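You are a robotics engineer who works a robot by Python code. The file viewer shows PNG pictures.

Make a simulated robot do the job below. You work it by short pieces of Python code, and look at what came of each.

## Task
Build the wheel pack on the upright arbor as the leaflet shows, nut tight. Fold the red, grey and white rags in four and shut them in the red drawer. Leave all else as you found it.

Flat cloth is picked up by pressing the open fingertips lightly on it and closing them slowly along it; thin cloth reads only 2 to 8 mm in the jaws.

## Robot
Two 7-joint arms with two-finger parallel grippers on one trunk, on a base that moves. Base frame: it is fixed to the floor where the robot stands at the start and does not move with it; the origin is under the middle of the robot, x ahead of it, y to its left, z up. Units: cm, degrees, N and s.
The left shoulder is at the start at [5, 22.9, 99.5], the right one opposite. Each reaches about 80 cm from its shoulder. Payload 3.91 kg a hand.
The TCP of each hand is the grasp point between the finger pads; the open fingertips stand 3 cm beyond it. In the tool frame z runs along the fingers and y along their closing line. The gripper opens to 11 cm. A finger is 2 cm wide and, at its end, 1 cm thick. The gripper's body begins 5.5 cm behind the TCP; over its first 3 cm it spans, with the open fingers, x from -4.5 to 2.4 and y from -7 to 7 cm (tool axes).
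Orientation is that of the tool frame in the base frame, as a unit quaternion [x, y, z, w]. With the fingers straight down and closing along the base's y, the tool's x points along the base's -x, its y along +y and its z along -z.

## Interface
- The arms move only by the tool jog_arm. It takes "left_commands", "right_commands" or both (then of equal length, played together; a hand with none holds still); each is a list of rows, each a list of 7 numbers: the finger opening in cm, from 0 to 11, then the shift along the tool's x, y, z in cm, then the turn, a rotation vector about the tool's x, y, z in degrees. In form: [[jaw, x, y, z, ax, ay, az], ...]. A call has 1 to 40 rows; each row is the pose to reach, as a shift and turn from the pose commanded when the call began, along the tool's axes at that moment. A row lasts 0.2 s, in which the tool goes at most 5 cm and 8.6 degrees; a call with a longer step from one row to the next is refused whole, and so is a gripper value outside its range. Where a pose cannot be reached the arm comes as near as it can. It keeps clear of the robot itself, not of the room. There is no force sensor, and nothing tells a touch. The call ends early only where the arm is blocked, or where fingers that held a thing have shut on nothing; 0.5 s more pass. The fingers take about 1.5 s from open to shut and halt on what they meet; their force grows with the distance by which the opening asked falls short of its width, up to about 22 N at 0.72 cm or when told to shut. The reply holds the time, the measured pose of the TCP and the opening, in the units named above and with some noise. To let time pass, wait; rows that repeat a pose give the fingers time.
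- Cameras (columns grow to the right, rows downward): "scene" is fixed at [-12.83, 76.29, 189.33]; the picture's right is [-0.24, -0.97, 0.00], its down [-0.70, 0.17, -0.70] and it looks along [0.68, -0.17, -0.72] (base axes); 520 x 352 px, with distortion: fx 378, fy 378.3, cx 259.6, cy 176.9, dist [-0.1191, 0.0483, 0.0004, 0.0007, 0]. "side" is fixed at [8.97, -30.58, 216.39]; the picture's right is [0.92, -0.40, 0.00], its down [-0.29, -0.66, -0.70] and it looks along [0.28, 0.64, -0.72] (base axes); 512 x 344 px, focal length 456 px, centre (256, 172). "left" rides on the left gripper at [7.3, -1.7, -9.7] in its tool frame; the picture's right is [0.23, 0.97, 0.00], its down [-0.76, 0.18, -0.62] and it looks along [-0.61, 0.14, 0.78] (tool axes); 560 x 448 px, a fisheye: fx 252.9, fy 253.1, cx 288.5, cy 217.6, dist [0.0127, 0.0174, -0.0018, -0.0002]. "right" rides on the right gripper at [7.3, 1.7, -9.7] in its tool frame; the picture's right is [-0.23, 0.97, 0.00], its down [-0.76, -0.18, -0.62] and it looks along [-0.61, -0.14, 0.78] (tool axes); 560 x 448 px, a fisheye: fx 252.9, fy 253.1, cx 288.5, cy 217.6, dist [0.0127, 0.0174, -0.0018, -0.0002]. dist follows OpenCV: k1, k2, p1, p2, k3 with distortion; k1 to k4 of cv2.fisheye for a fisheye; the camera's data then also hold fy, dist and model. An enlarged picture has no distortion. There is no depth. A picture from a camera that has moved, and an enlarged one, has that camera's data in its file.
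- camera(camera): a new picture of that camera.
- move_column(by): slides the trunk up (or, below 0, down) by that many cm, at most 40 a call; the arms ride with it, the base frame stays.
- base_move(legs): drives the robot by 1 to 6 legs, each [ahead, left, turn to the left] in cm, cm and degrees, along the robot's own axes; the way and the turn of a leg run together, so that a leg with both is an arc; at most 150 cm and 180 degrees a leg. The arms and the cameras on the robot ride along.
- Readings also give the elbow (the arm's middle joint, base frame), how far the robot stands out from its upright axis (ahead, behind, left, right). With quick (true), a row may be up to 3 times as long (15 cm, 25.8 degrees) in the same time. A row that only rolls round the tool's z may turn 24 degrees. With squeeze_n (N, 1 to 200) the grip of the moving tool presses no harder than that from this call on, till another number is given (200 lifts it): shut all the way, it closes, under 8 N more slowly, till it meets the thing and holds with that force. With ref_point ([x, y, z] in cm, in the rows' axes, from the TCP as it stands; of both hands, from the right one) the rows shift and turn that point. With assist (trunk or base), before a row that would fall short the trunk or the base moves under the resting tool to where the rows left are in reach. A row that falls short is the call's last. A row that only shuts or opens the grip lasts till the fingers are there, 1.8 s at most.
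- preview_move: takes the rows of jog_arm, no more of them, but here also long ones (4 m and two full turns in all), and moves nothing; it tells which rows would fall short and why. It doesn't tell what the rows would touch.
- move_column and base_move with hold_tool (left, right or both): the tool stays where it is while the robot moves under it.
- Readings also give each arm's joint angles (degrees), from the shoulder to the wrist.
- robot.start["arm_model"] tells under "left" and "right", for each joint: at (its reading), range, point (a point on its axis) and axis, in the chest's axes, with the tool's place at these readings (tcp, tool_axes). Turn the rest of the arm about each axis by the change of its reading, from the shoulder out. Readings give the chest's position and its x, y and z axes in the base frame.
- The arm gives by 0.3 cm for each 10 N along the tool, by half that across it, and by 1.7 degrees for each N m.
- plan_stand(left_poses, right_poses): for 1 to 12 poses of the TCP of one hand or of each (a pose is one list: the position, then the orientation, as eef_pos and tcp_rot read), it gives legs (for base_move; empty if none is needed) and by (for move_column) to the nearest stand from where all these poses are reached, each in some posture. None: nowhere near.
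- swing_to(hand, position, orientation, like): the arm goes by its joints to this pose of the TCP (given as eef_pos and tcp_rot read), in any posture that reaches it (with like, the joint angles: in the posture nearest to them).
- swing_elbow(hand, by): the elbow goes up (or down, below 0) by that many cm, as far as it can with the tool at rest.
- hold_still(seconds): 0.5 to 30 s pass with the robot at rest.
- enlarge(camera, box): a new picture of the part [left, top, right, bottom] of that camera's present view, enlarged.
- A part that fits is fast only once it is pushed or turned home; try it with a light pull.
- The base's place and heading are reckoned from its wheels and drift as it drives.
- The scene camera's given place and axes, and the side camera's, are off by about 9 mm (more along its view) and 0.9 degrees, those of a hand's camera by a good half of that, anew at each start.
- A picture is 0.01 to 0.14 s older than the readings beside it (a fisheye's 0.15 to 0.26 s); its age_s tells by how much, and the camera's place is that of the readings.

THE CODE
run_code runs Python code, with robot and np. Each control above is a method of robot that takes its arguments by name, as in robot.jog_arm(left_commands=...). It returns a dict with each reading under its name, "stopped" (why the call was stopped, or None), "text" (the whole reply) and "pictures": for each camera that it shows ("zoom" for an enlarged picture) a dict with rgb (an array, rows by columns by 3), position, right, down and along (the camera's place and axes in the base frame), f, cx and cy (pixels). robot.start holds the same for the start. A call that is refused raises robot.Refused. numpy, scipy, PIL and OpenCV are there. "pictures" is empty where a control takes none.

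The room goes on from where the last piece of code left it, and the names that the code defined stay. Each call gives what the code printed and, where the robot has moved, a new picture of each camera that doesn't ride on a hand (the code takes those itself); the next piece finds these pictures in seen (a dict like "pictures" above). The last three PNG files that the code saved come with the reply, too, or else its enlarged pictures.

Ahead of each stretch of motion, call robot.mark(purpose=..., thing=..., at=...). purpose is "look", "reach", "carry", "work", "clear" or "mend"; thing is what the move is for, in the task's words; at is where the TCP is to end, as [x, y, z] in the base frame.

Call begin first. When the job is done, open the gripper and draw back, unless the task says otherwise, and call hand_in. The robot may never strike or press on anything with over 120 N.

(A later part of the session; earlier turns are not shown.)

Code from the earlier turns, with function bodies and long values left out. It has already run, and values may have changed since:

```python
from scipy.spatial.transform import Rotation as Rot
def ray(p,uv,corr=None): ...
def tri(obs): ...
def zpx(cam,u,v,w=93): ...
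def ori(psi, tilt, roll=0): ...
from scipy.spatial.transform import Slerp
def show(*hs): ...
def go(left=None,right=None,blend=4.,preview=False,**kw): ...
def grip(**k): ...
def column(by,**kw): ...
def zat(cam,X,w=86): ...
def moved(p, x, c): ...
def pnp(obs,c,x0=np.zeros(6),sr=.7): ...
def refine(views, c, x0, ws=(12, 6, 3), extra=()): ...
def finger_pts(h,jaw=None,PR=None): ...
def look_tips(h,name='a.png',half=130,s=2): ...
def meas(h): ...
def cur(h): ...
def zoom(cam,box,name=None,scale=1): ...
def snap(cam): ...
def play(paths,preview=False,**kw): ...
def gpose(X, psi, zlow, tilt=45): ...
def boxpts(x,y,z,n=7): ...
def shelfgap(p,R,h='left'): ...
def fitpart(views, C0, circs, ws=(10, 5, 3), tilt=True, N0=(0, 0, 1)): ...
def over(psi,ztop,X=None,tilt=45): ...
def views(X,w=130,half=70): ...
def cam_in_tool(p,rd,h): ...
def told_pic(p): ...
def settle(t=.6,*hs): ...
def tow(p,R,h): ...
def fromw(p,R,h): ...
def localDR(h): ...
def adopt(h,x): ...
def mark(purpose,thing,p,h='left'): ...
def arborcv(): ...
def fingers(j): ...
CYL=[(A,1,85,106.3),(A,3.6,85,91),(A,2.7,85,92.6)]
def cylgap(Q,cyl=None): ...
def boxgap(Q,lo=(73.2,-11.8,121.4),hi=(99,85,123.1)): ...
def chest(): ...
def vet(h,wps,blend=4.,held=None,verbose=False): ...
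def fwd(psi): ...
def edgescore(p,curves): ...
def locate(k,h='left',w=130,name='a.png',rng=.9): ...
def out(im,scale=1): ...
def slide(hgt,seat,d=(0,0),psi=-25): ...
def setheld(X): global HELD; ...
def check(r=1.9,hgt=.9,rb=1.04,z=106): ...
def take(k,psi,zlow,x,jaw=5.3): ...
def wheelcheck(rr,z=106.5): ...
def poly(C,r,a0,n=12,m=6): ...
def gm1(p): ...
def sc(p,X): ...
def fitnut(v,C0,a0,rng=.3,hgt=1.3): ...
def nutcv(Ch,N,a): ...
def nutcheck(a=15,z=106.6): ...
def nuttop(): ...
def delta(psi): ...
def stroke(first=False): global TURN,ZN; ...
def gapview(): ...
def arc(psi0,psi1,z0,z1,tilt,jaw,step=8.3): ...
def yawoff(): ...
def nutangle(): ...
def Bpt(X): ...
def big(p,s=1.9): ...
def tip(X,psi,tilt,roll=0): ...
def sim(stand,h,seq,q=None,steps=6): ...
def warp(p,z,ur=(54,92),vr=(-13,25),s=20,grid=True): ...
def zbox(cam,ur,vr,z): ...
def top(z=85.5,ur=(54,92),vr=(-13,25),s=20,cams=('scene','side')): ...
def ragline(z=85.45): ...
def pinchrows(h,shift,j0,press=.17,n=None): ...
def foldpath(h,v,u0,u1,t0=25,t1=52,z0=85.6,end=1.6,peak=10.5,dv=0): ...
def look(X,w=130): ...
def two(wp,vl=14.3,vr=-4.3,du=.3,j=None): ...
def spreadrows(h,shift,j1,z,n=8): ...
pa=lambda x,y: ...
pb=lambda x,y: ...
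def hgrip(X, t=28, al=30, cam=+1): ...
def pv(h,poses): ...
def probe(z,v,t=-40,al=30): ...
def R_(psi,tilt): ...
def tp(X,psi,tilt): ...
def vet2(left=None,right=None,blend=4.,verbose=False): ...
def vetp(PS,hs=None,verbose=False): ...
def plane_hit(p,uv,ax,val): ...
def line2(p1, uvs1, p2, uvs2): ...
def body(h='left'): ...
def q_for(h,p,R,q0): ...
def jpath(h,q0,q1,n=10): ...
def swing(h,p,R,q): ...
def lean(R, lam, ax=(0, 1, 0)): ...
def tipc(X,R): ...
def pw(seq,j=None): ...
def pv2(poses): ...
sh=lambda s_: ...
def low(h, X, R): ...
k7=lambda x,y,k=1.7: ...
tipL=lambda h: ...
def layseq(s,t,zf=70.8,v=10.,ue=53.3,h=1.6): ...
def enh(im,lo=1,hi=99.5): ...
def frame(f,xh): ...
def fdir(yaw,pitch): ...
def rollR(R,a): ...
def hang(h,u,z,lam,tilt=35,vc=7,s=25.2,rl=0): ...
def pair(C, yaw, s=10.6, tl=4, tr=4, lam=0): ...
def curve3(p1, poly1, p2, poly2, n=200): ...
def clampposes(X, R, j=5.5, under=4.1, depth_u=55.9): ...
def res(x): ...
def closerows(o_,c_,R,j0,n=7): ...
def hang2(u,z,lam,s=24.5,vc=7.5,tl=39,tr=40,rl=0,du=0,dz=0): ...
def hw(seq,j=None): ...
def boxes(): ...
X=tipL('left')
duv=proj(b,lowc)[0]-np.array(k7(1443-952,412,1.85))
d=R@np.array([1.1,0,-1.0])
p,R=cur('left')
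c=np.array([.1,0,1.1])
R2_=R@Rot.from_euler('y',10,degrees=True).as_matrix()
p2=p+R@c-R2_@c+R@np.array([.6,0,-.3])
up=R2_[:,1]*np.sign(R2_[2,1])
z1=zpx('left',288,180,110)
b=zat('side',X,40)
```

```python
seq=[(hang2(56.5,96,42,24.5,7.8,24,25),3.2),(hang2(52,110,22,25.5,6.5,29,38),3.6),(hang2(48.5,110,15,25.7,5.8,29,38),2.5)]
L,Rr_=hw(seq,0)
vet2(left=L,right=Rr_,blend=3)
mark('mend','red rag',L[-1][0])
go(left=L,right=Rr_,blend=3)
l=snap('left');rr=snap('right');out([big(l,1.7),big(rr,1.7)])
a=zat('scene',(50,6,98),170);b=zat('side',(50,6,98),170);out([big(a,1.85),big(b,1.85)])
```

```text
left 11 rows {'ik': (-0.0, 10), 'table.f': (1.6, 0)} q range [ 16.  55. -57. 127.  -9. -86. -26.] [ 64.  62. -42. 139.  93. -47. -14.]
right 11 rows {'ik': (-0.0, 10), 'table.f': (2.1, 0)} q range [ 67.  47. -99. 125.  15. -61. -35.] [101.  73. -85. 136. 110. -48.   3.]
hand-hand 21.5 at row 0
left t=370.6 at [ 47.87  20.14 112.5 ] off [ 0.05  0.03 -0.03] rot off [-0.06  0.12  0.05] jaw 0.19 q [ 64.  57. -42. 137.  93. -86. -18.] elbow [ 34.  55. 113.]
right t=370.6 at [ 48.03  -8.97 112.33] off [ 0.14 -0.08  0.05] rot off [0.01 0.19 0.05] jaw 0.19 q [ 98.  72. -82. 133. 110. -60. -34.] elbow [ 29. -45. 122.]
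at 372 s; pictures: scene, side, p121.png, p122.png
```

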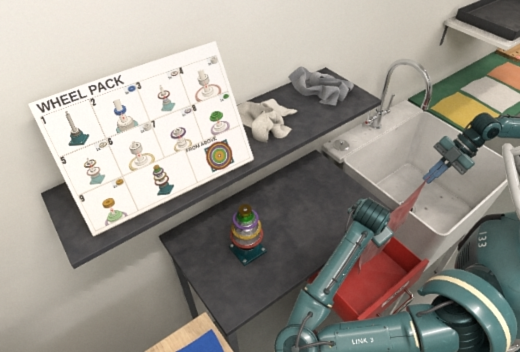

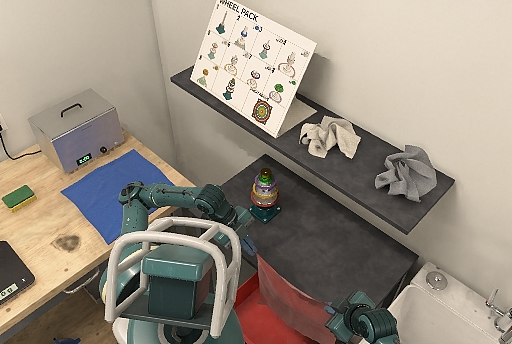

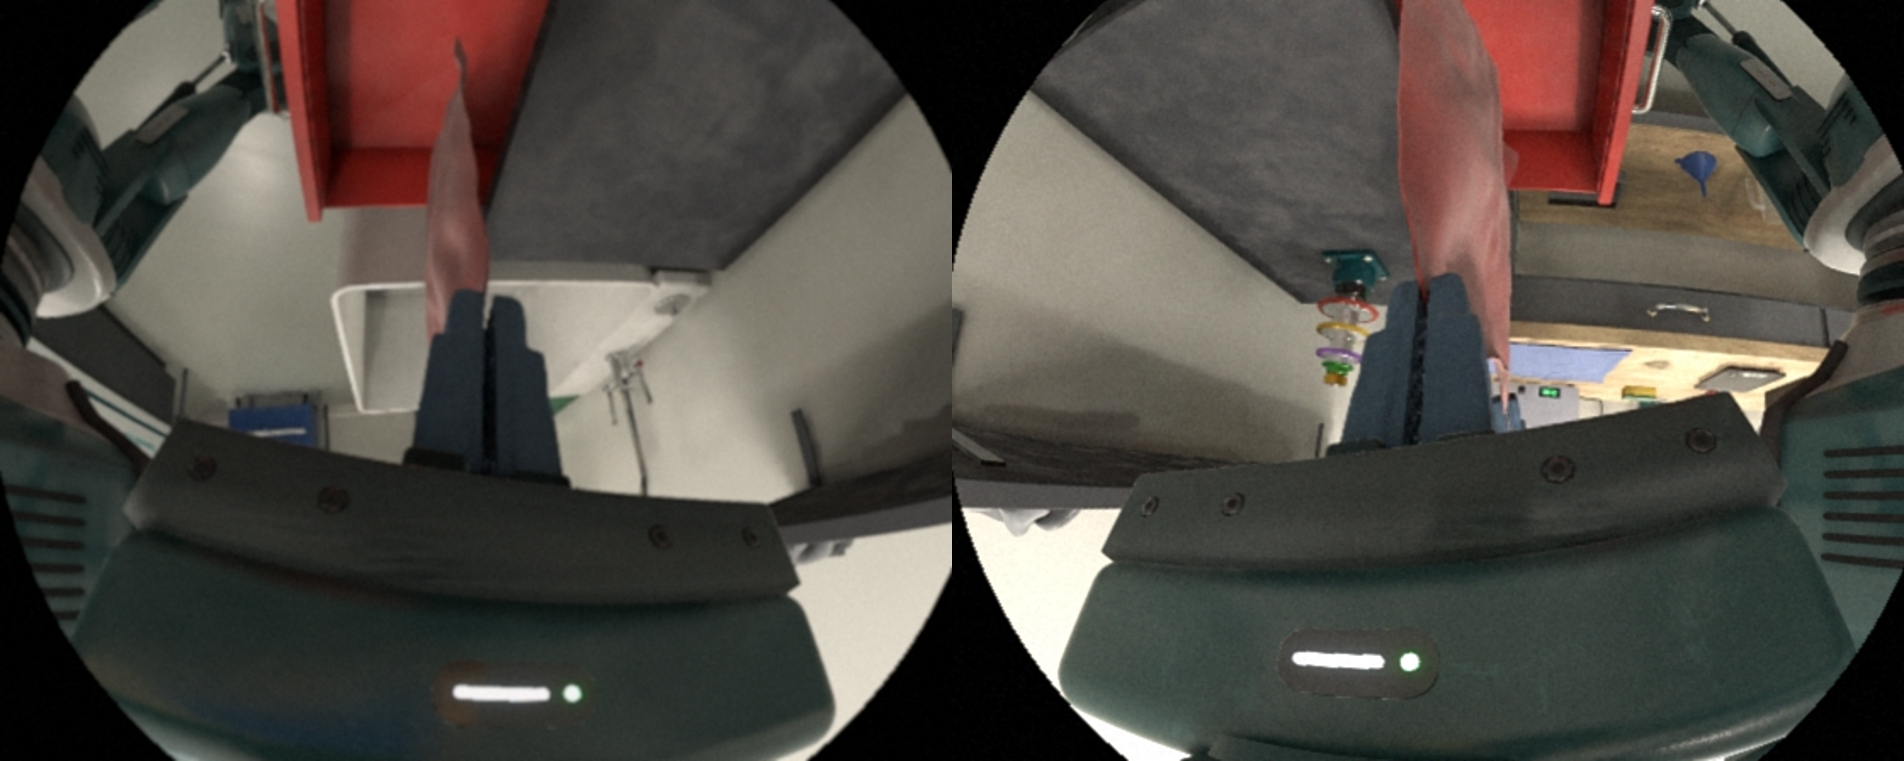

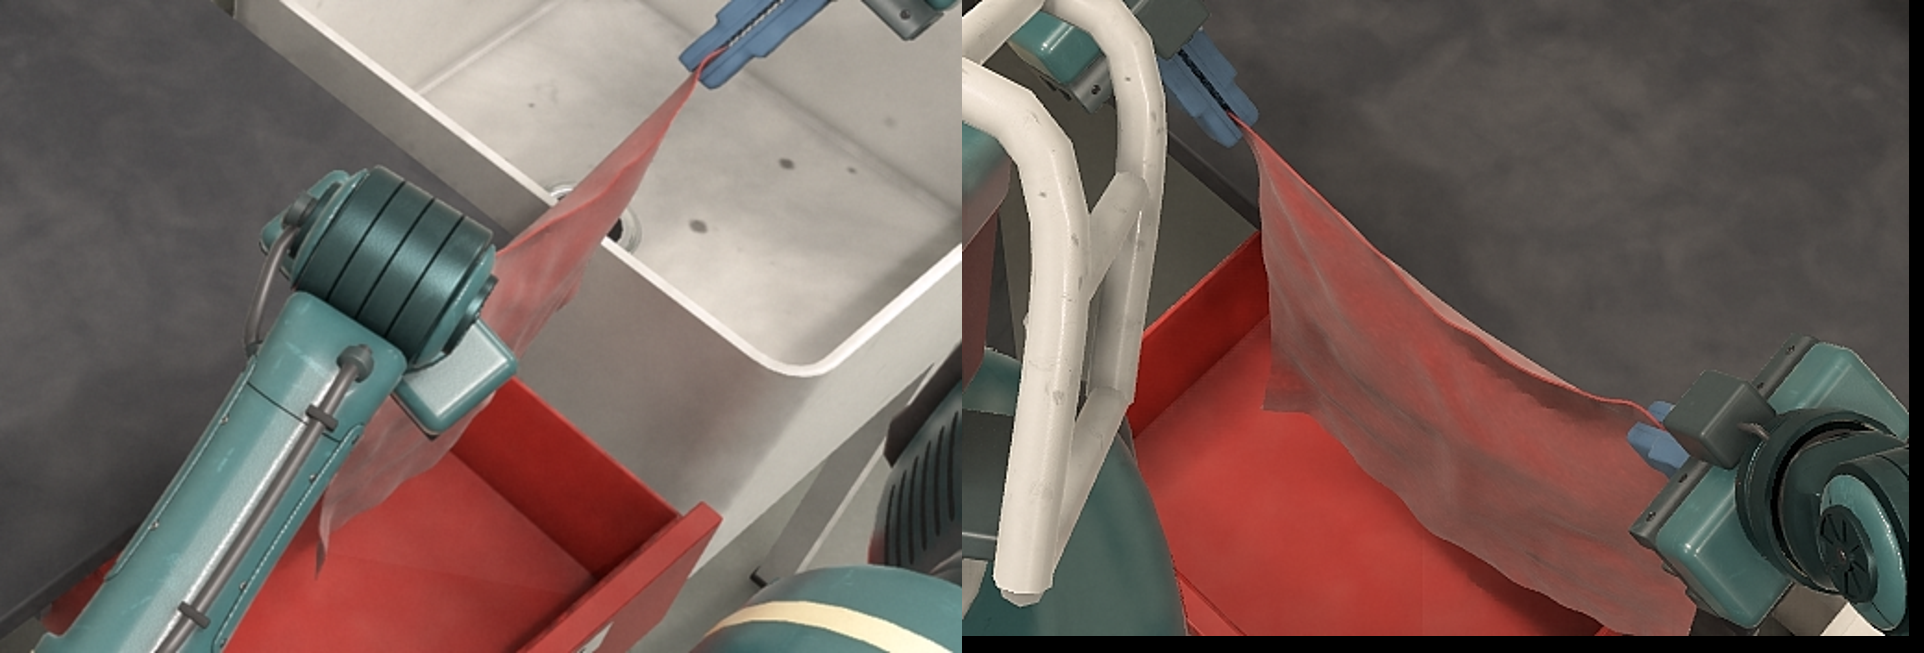

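```python
S_=26.0;VC=5.8
seq=[(hang2(56,107.6,20,S_,VC,27,34),3.),(hang2(64,105,28,S_,VC,22,28),3.),(hang2(71,99.5,34,S_,VC,17,24),2.6),(hang2(77,94.3,38,S_,VC,14,20),2.)]
L,Rr_=hw(seq,0)
vet2(left=L,right=Rr_,blend=4)
mark('work','red rag',L[-1][0])
go(left=L,right=Rr_,blend=4)
l=snap('left');rr=snap('right');out([big(l,1.7),big(rr,1.7)])
ps=top(85.5,(50,84),(-13,25),22)
out([warp(p,85.5,(50,84),(-13,25),22) for p in(l,rr)])
```

```text
left 14 rows {'ik': (-0.0, 13)} q range [ 59.  33. -61.  88.  46. -86. -44.] [ 64.  56. -42. 135.  91. -62. -19.]
right 14 rows {'ik': (-0.0, 13)} q range [ 83.  39. -95.  85.  68. -59. -41.] [ 97.  71. -82. 132. 108. -40. -34.]
hand-hand 23.0 at row 13
left t=375.1 at [75.23 19.5  96.54] off [ 0.02 -0.03 -0.05] rot off [-0.15  0.15  0.1 ] jaw 0.19 q [ 58.  33. -61.  88.  46. -62. -44.] elbow [ 41.  45. 107.]
right t=375.1 at [75.31 -8.14 96.44] off [ 0.04  0.09 -0.08] rot off [-0.09 -0.05  0.06] jaw 0.19 q [ 84.  39. -97.  85.  68. -39. -40.] elbow [ 43. -34. 117.]
at 375 s; pictures: scene, side, p123.png, p124.png, p125.png
```

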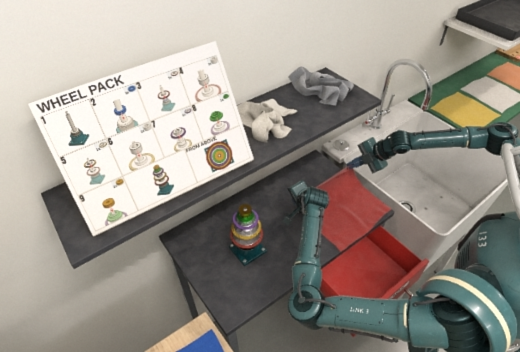

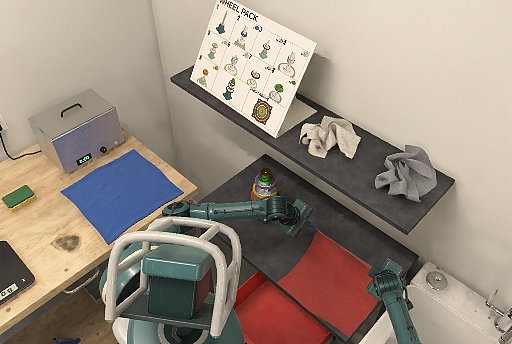

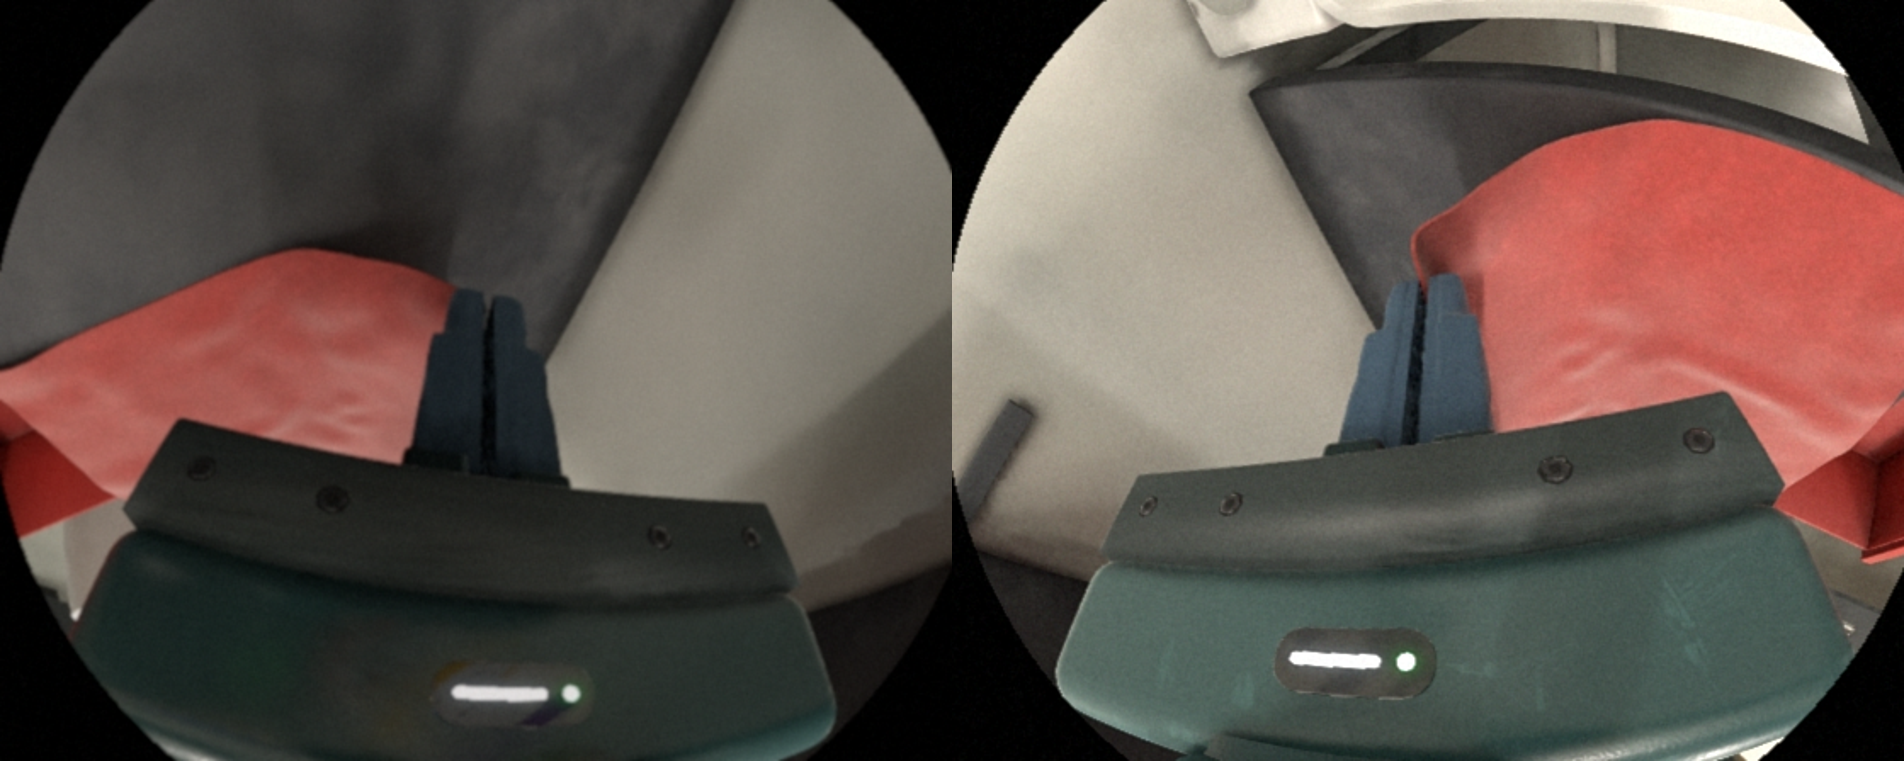

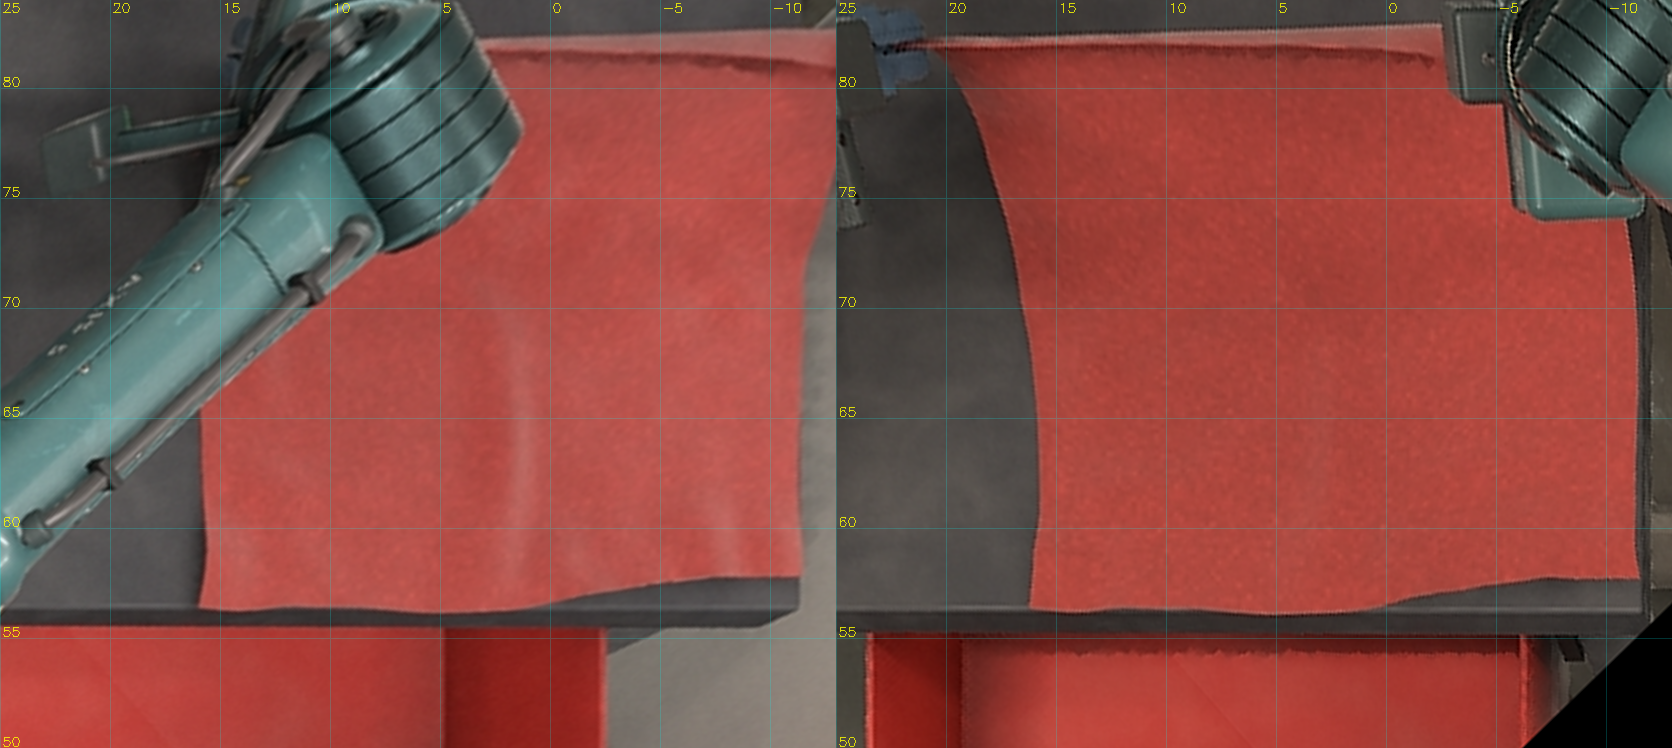

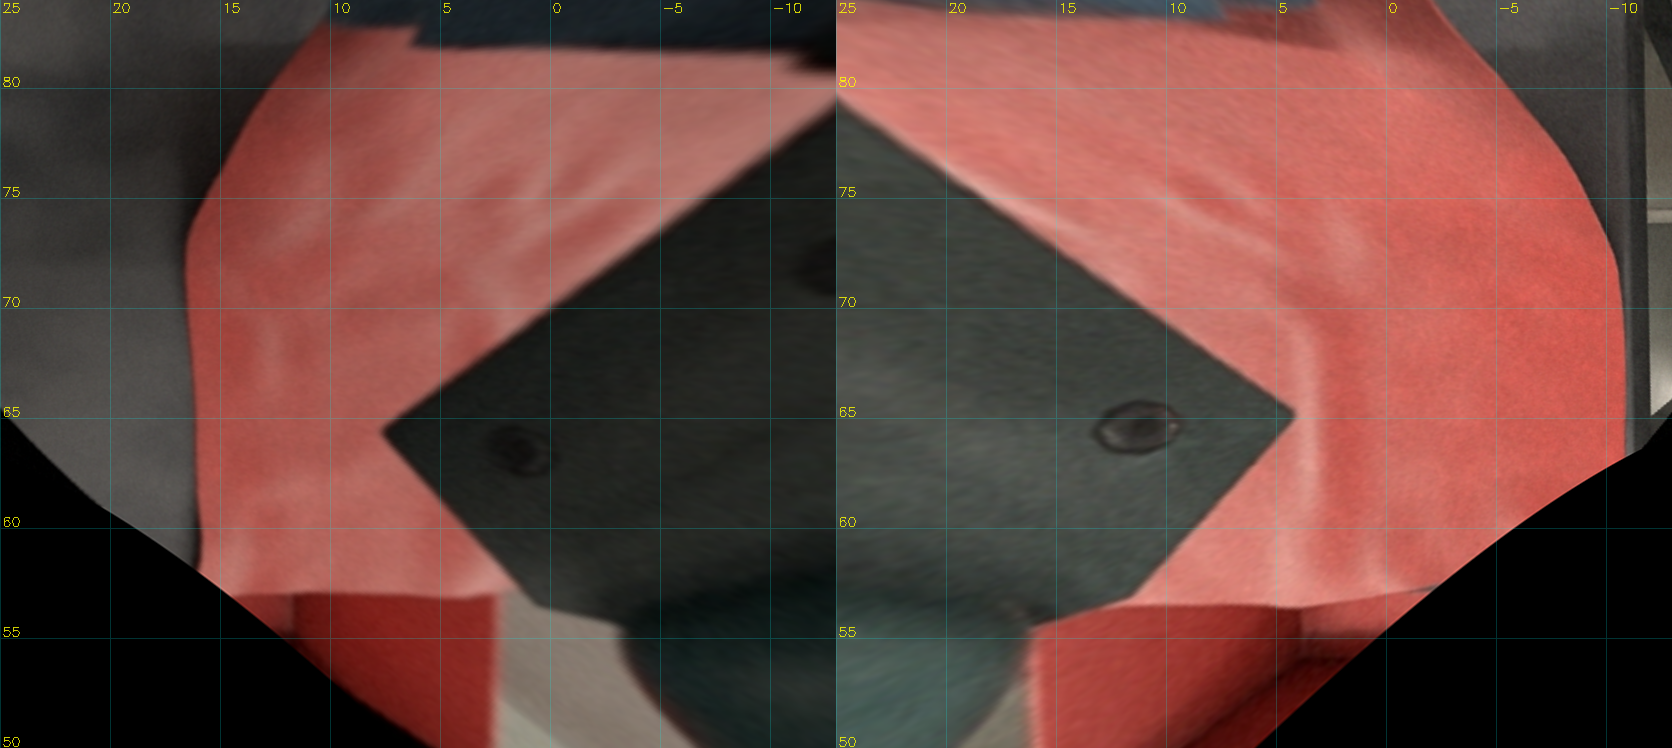

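```python
print(CYL)
seq=[(hang2(79.3,94.0,39,S_,VC+2.4,6,20,du=1.3),1.4)]
L,Rr_=hw(seq,0)
vet2(left=L,right=Rr_,blend=4)
go(left=L,right=Rr_,blend=4)
ps=top(85.5,(50,84),(-13,25),22)
l=snap('left');rr=snap('right');out([warp(p,85.5,(50,84),(-13,25),22) for p in(l,rr)])
z1=zpx('left',288,170,140);z2=zpx('right',280,170,140);out([big(z1,1.7),big(z2,1.7)])
```

```text
[(array([ 75.53,  39.32, 106.28]), 1, 85, 106.3), (array([ 75.53,  39.32, 106.28]), 3.6, 85, 91), (array([ 75.53,  39.32, 106.28]), 2.7, 85, 92.6), (array([ 75.53,  39.32, 106.28]), 5, 93.4, 94.3), (array([ 75.53,  39.32, 106.28]), 2.15, 94.3, 95.3), (array([ 75.53,  39.32, 106.28]), 1.9, 95.3, 97.2), (array([ 75.53,  39.32, 106.28]), 4.4, 97.2, 98), (array([ 75.53,  39.32, 106.28]), 2.15, 98, 99), (array([ 75.53,  39.32, 106.28]), 1.9, 99, 101), (array([ 75.53,  39.32, 106.28]), 3.75, 101.2, 102), (array([ 75.53,  39.32, 106.28]), 2.15, 102, 103), (array([ 75.53,  39.32, 106.28]), 2.6, 103, 103.4), (array([ 75.53,  39.32, 106.28]), 1.8, 103.4, 104.4), (array([ 75.53,  39.32, 106.28]), 1.9, 104.3, 106.3)]
left 4 rows {'ik': (-0.0, 3), 'arbor': (3.9, 3)} q range [ 59.  30. -63.  81.  40. -65. -44.] [ 62.  33. -62.  86.  44. -63. -43.]
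right 4 rows {'ik': (-0.0, 3)} q range [ 83.  34. -97.  80.  67. -39. -40.] [ 84.  38. -97.  84.  68. -38. -39.]
hand-hand 21.6 at row 3
left t=376.4 at [78.12 21.45 96.35] off [ 0.05 -0.06  0.03] rot off [0.03 0.14 0.04] jaw 0.19 q [ 62.  30. -63.  80.  40. -65. -43.] elbow [ 42.  43. 108.]
right t=376.4 at [76.99 -5.77 96.16] off [ 0.12  0.06 -0.03] rot off [0.18 0.35 0.12] jaw 0.19 q [ 83.  34. -97.  80.  68. -38. -40.] elbow [ 44. -32. 116.]
at 376 s; pictures: scene, side, p126.png, p127.png, p128.png
```

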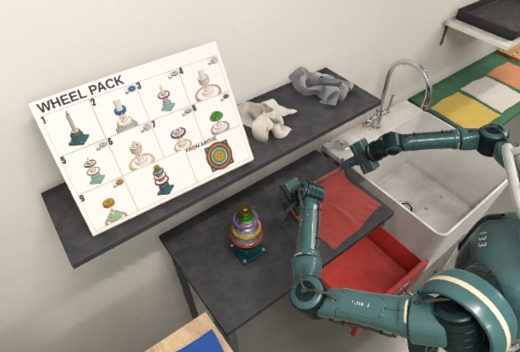

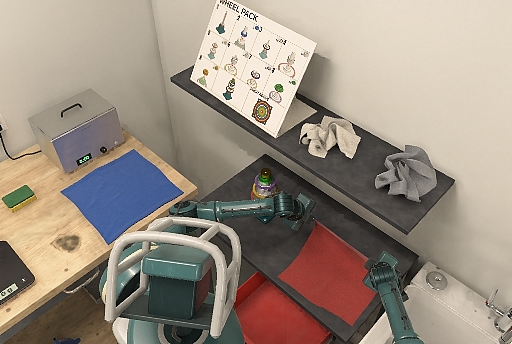

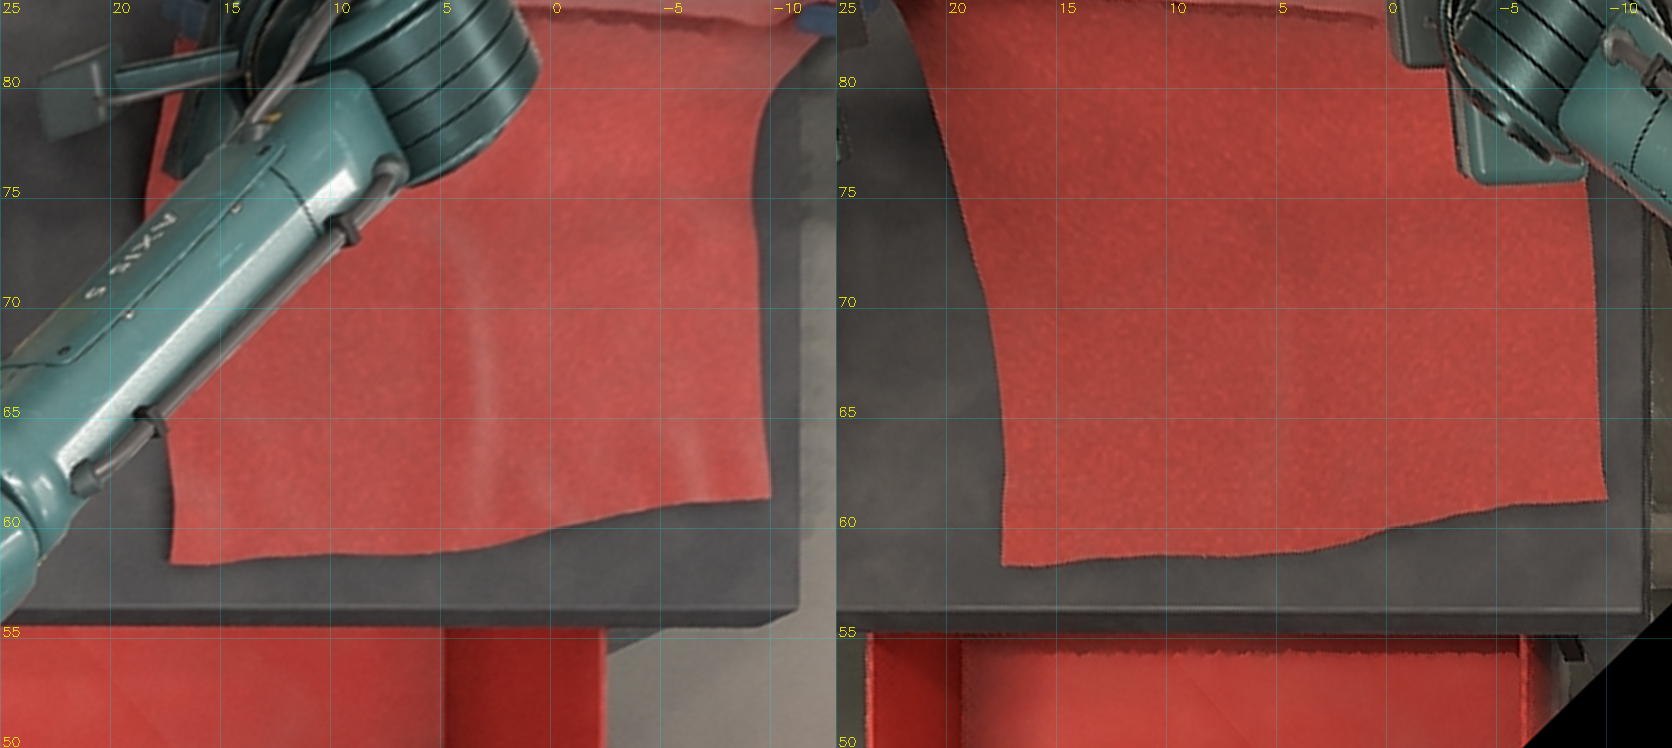

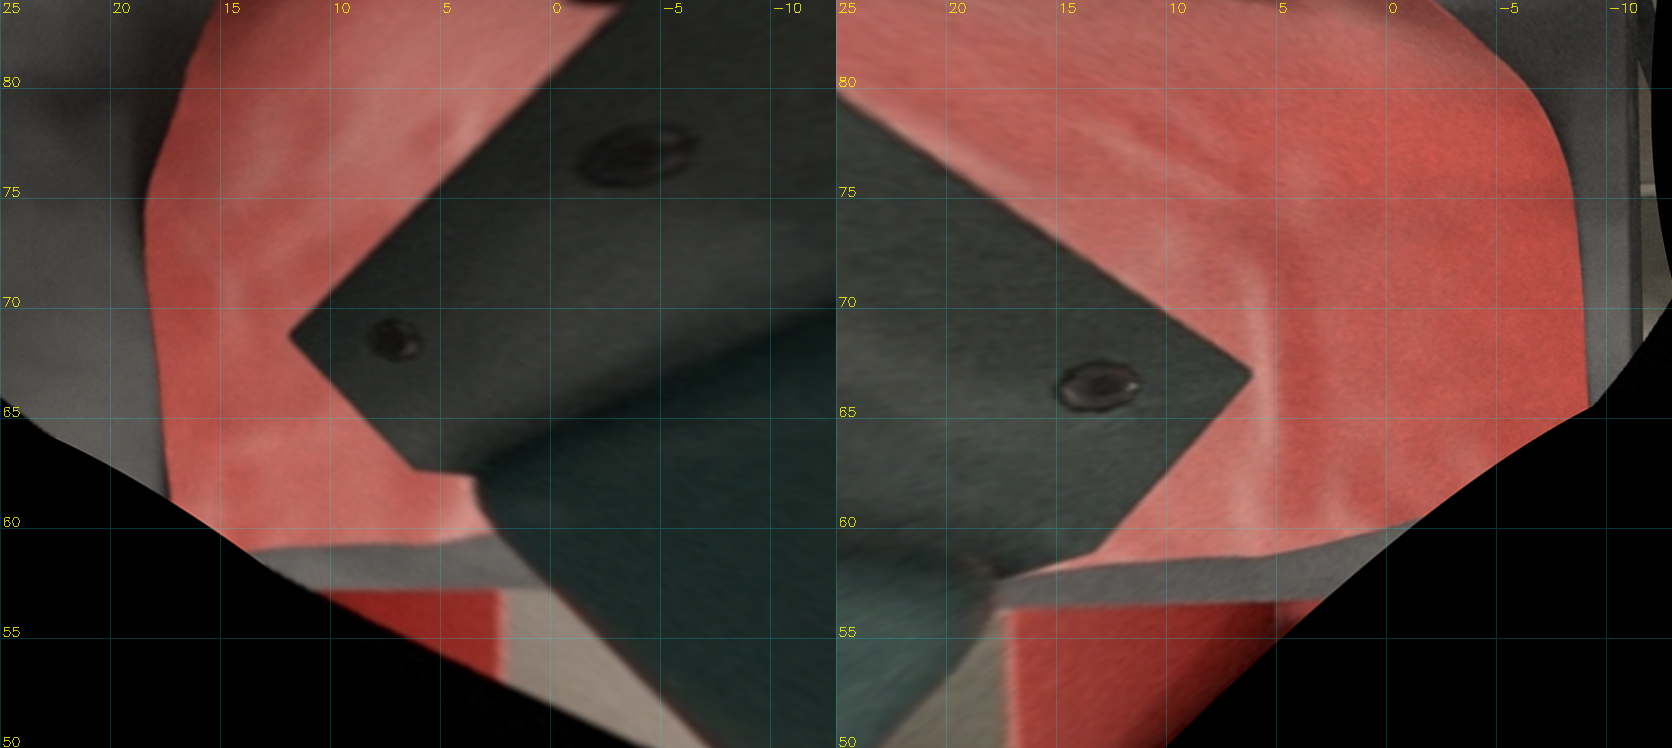

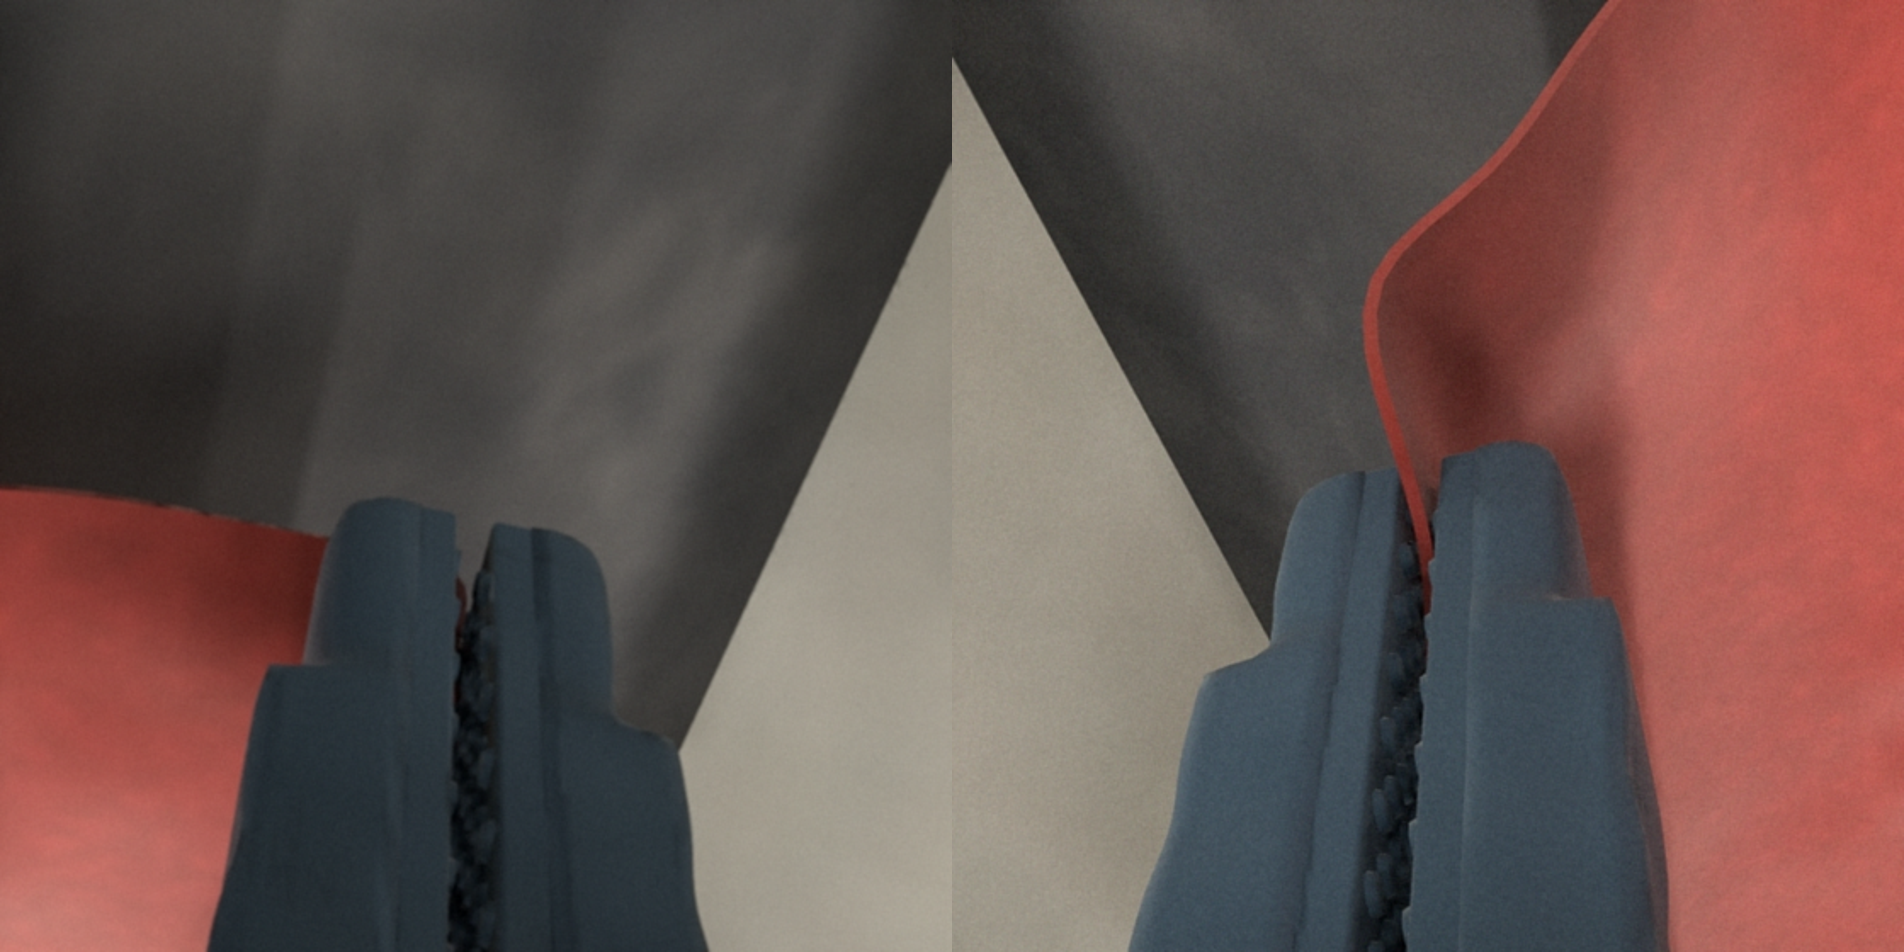

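```python
def cpose(h,X,lam,tilt,yaw=0):
    sg=1 if h=='left' else -1
    return tipc(X,Rot.from_euler('z',yaw,degrees=True).as_matrix()@lean(ori(-90*sg,tilt),lam))
def foldback(FL,FR,tl=29,tr=25,lamL=50,lamR=42,zf=87.0,hm=10.7):
    FL=np.array(FL,float);FR=np.array(FR,float);e=(FL-FR)/np.linalg.norm(FL-FR);d=np.array([e[1],-e[0]]);yaw=np.degrees(np.arctan2(d[1],d[0]));L=[];Rr=[]
    for s,hh,f,sp in((13.5,hm,0,2.4),(7,hm-2.2,.4,2.4),(2.2,4,.8,1.8),(0,zf-85.5,1,1.1)):
        L.append((*cpose('left',np.r_[FL+s*d,85.5+hh],30+(lamL-30)*f,14+(tl-14)*min(1,f*1.5),yaw),0,sp))
        Rr.append((*cpose('right',np.r_[FR+s*d,85.5+hh-.4*(1-f)],30+(lamR-30)*f,tr,yaw),0,sp))
    return L,Rr
L,Rr_=foldback((60.1,17.45),(63.5,-8.5))
vet2(left=L,right=Rr_,blend=3);go(left=L,right=Rr_,blend=3,preview=True)
```

```text
left 14 rows {'ik': (-0.0, 13), 'table.f': (0.3, 13)} q range [ 24.  31. -62.  83.   5. -74. -42.] [ 61.  50. -59. 121.  47. -45. -17.]
right 14 rows {'ik': (-0.0, 13), 'table.f': (0.4, 13), 'sink': (0.9, 13), 'sink.f': (3.2, 13)} q range [ 67.  34. -98.  77.  44. -45. -70.] [ 84.  57. -92. 110.  96. -26. -33.]
hand-hand 21.8 at row 0
every row is in reach
at 376 s; pictures: scene, side
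```

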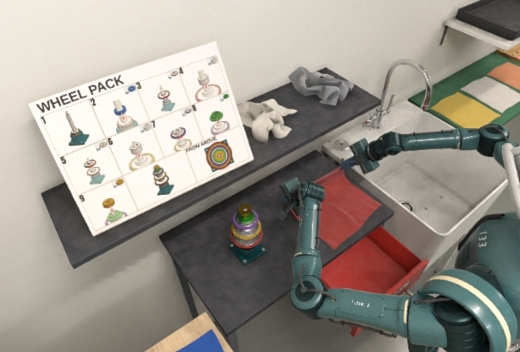

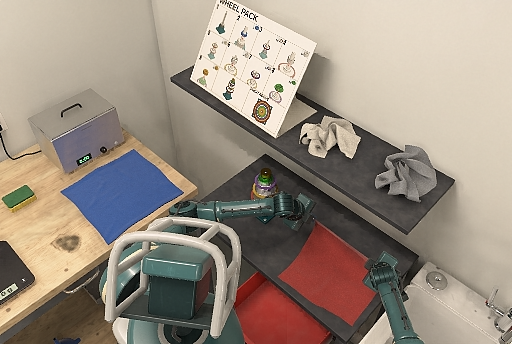

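```python
L,Rr_=foldback((60.1,17.45),(63.5,-8.6),tr=20,lamR=37,zf=87.1)
vet2(left=L,right=Rr_,blend=3)
mark('work','red rag',L[-1][0])
go(left=L,right=Rr_,blend=3)
ps=top(85.6,(52,80),(-14,24),24)
z1=zpx('left',288,170,260);z2=zpx('right',280,170,260);out([big(z1,1.7),big(z2,1.7)])
```

```text
left 14 rows {'ik': (-0.0, 13), 'table.f': (0.4, 13)} q range [ 24.  31. -62.  83.   5. -74. -42.] [ 61.  50. -59. 121.  47. -45. -17.]
right 14 rows {'ik': (-0.0, 13), 'table.f': (0.7, 13), 'sink': (2.2, 13), 'sink.f': (3.6, 13)} q range [  73.   34. -100.   78.   47.  -46.  -60.] [ 86.  55. -95. 111.  88. -35. -29.]
hand-hand 21.8 at row 0
left t=379.7 at [58.04 18.62 88.78] off [ 0.12 -0.01 -0.  ] rot off [-0.   -0.03  0.04] jaw 0.19 q [ 25.  49. -60. 121.   5. -46. -16.] elbow [ 27.  52. 101.]
right t=379.7 at [62.03 -9.84 89.41] off [0.08 0.   0.06] rot off [0.1  0.09 0.16] jaw 0.19 q [  74.   55. -101.  110.   48.  -34.  -29.] elbow [ 36. -41. 114.]
at 380 s; pictures: scene, side, p129.png, p130.png
```

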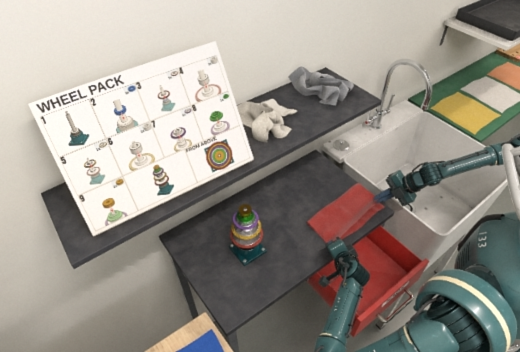

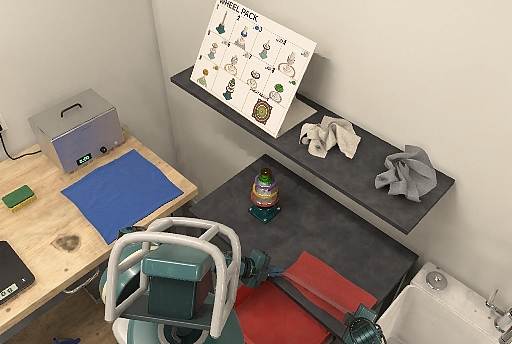

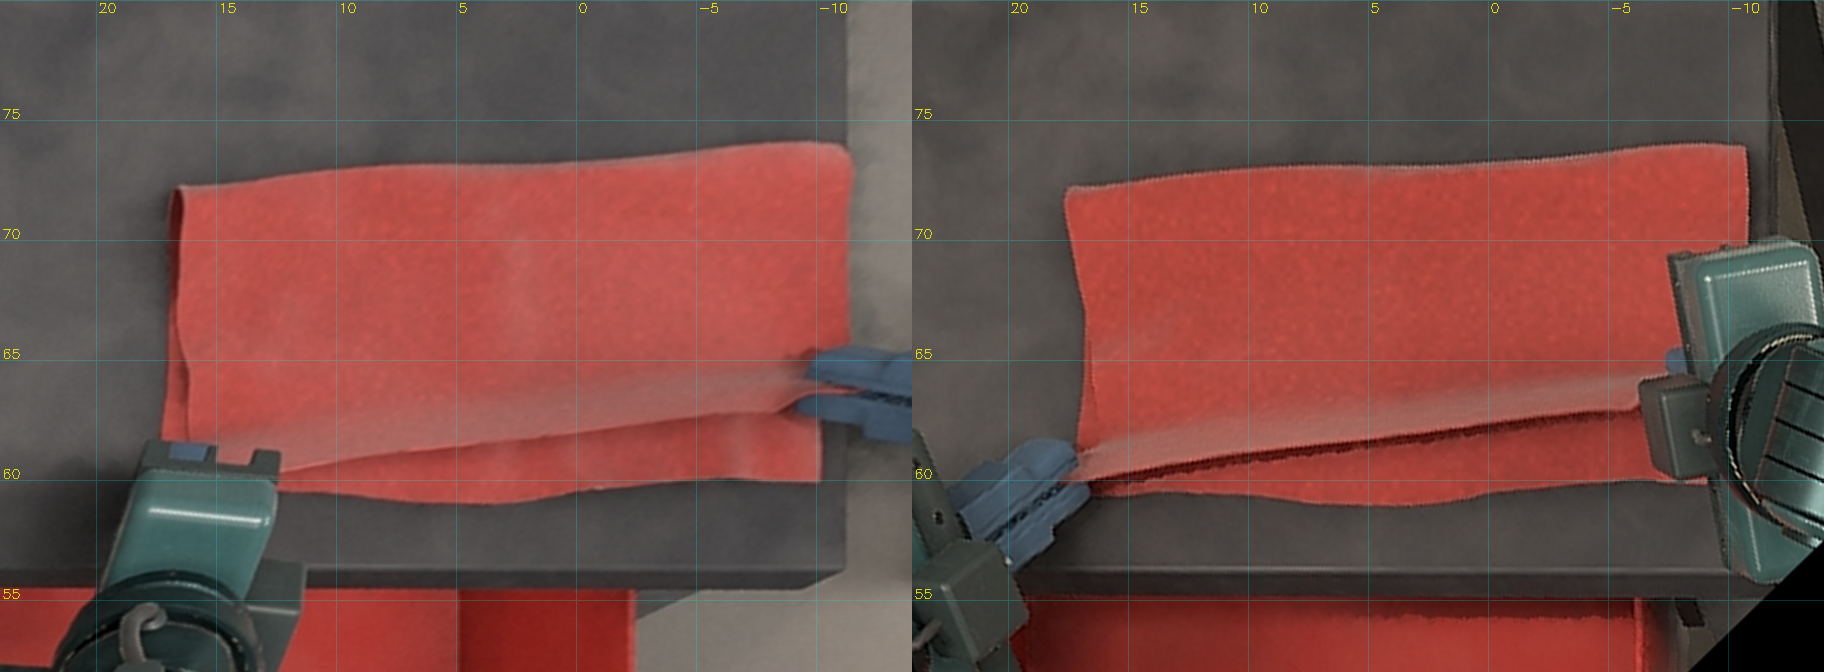

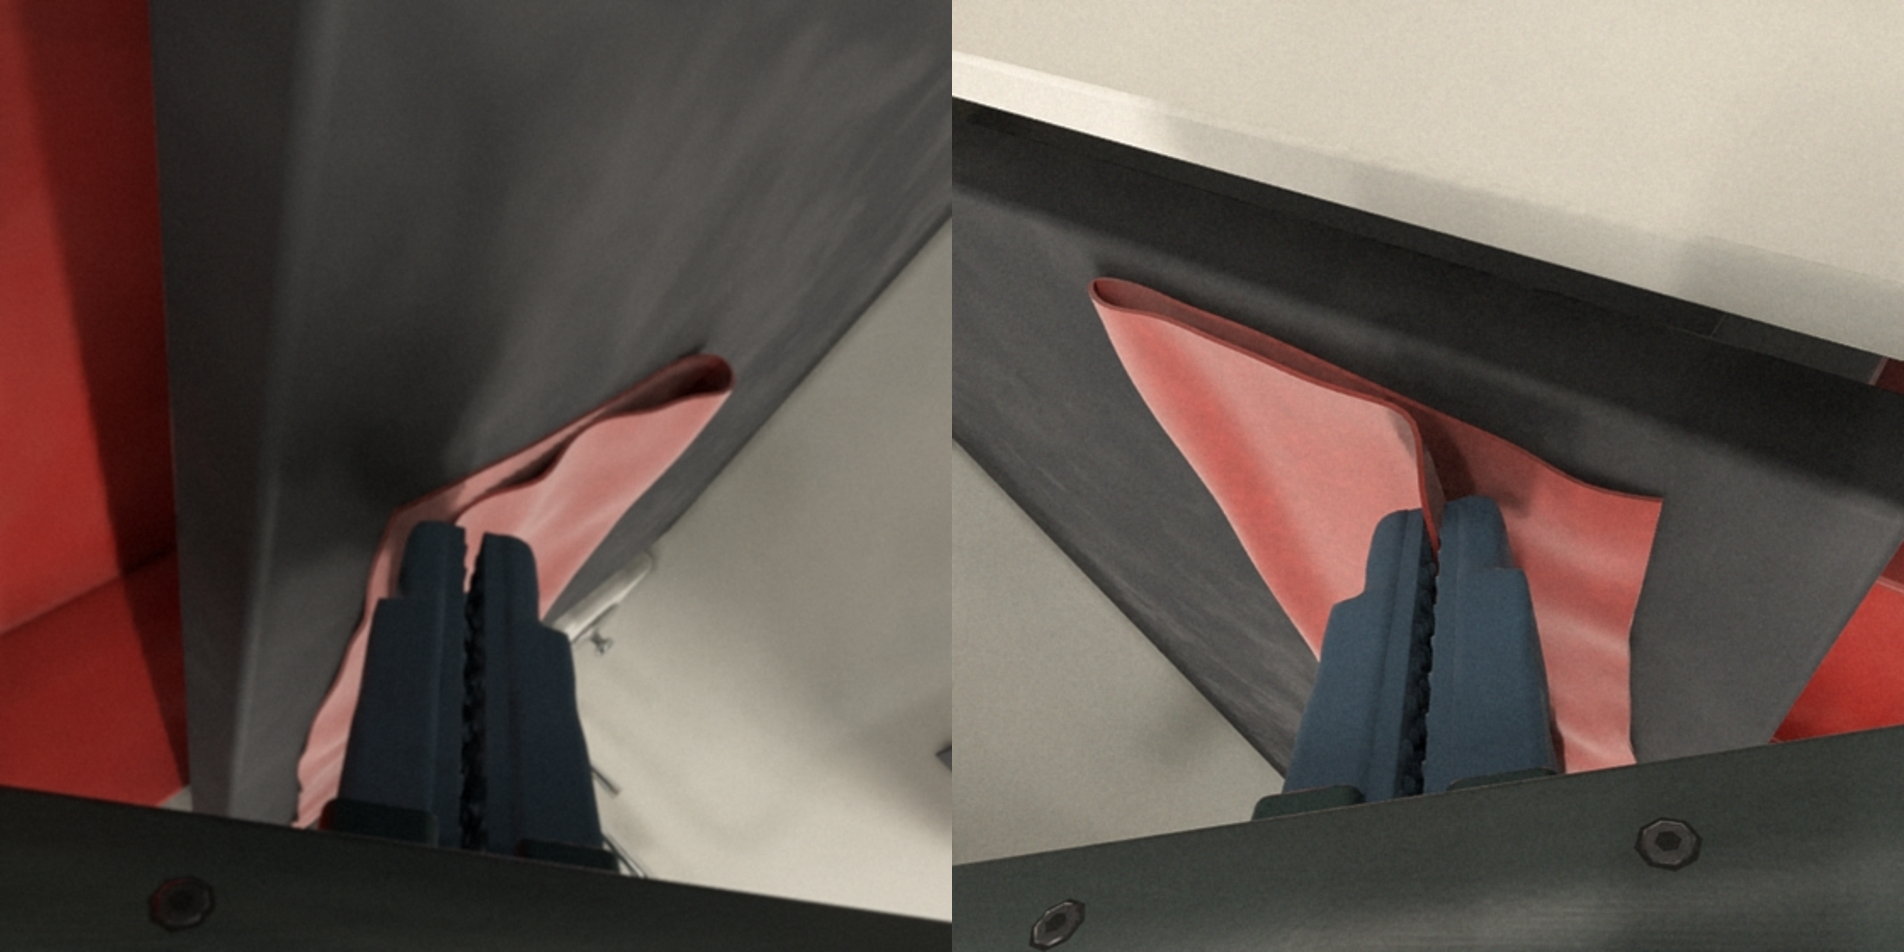

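```python
def letgo(h,j=2.0,pull=(0,0,0)):
    p,R=cur(h);up=R[:,1]*np.sign(R[2,1]);p=p+np.array(pull,float)
    return [(p+up*j*.2,R,j*.6),(p+up*j*.45,R,j),(p+up*j*.45,R,j)]
mark('clear','red rag',cur('left')[0]+[-3,1,3])
play({'left':letgo('left'),'right':letgo('right',pull=(-.6,0,-.15))})
def away(h,d=3.5):
    p,R=cur(h);b_=-R[:,2]*[1,1,.5];return p+d*b_/np.linalg.norm(b_)
(pl,Rl),(pr,Rr)=pair((66.0,3.4,90.3),-1.5,10.6,17,-4,0)
wL=[(away('left'),cur('left')[1],2.2,1.8),(*tipc((55,13,92),Slerp([0,1],Rot.from_matrix([cur('left')[1],Rl]))(.55).as_matrix()),3,4),(pl,Rl,3.5,3)]
wR=[(away('right'),cur('right')[1],2.2,1.8),(*tipc((66,-5,93.5),Slerp([0,1],Rot.from_matrix([cur('right')[1],Rr]))(.6).as_matrix()),3,4),(pr,Rr,3.5,3)]
vet2(left=wL,right=wR,blend=[1.5,4]);go(left=wL,right=wR,blend=[1.5,4],preview=True)
```

```text
left 20 rows {'ik': (-0.0, 19), 'table.f': (0.7, 0)} q range [  22.  -10.  -59.   92.    3. -111.  -16.] [ 34.  54. -38. 131.   6. -46.  40.]
right 20 rows {'ik': (-0.0, 19), 'table.f': (0.9, 0), 'sink': (3.0, 0), 'sink.f': (3.1, 2)} q range [  75.    4. -107.   53.   48.  -74. -130.] [  94.   60. -101.  117.   97.  -35.  -29.]
hand-hand 2.6 at row 19
every row is in reach
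at 381 s; pictures: scene, side
```

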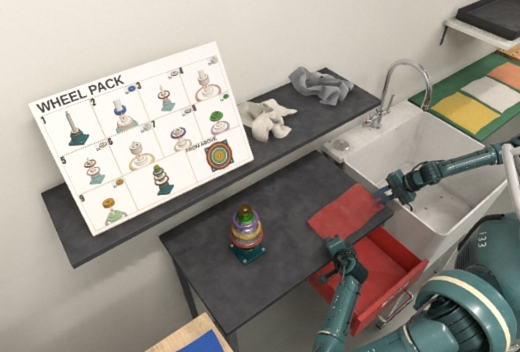

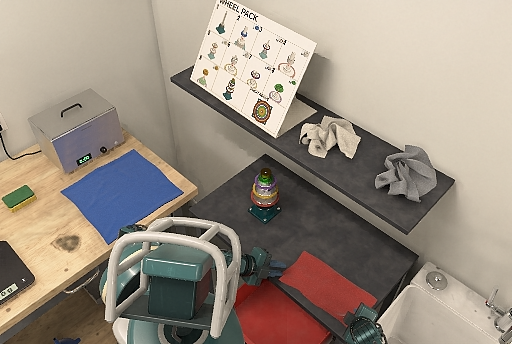

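```python
mark('reach','red rag',pl)
go(left=wL,right=wR,blend=[1.5,4])
l=snap('left');rr=snap('right')
out([warp(p,85.5,(52,78),(-14,22),26) for p in(l,rr)])
ps=top(85.6,(52,78),(-14,22),26)
out(look_tips('left',half=110,s=2)+look_tips('right',half=110,s=2))
```

```text
left t=384.9 at [59.97  3.58 93.1 ] off [ 0.15  0.02 -0.07] rot off [-0.22  0.26 -0.06] jaw 3.48 q [  34.  -10.  -38.   92.    3. -111.   40.] elbow [35. 23. 96.]
right t=384.9 at [71.17  3.26 93.3 ] off [ 0.09 -0.01  0.01] rot off [-0.14  0.18  0.16] jaw 3.48 q [  89.    4. -104.   52.   95.  -76. -130.] elbow [ 48. -16. 119.]
at 385 s; pictures: scene, side, p131.png, p132.png, p133.png
```

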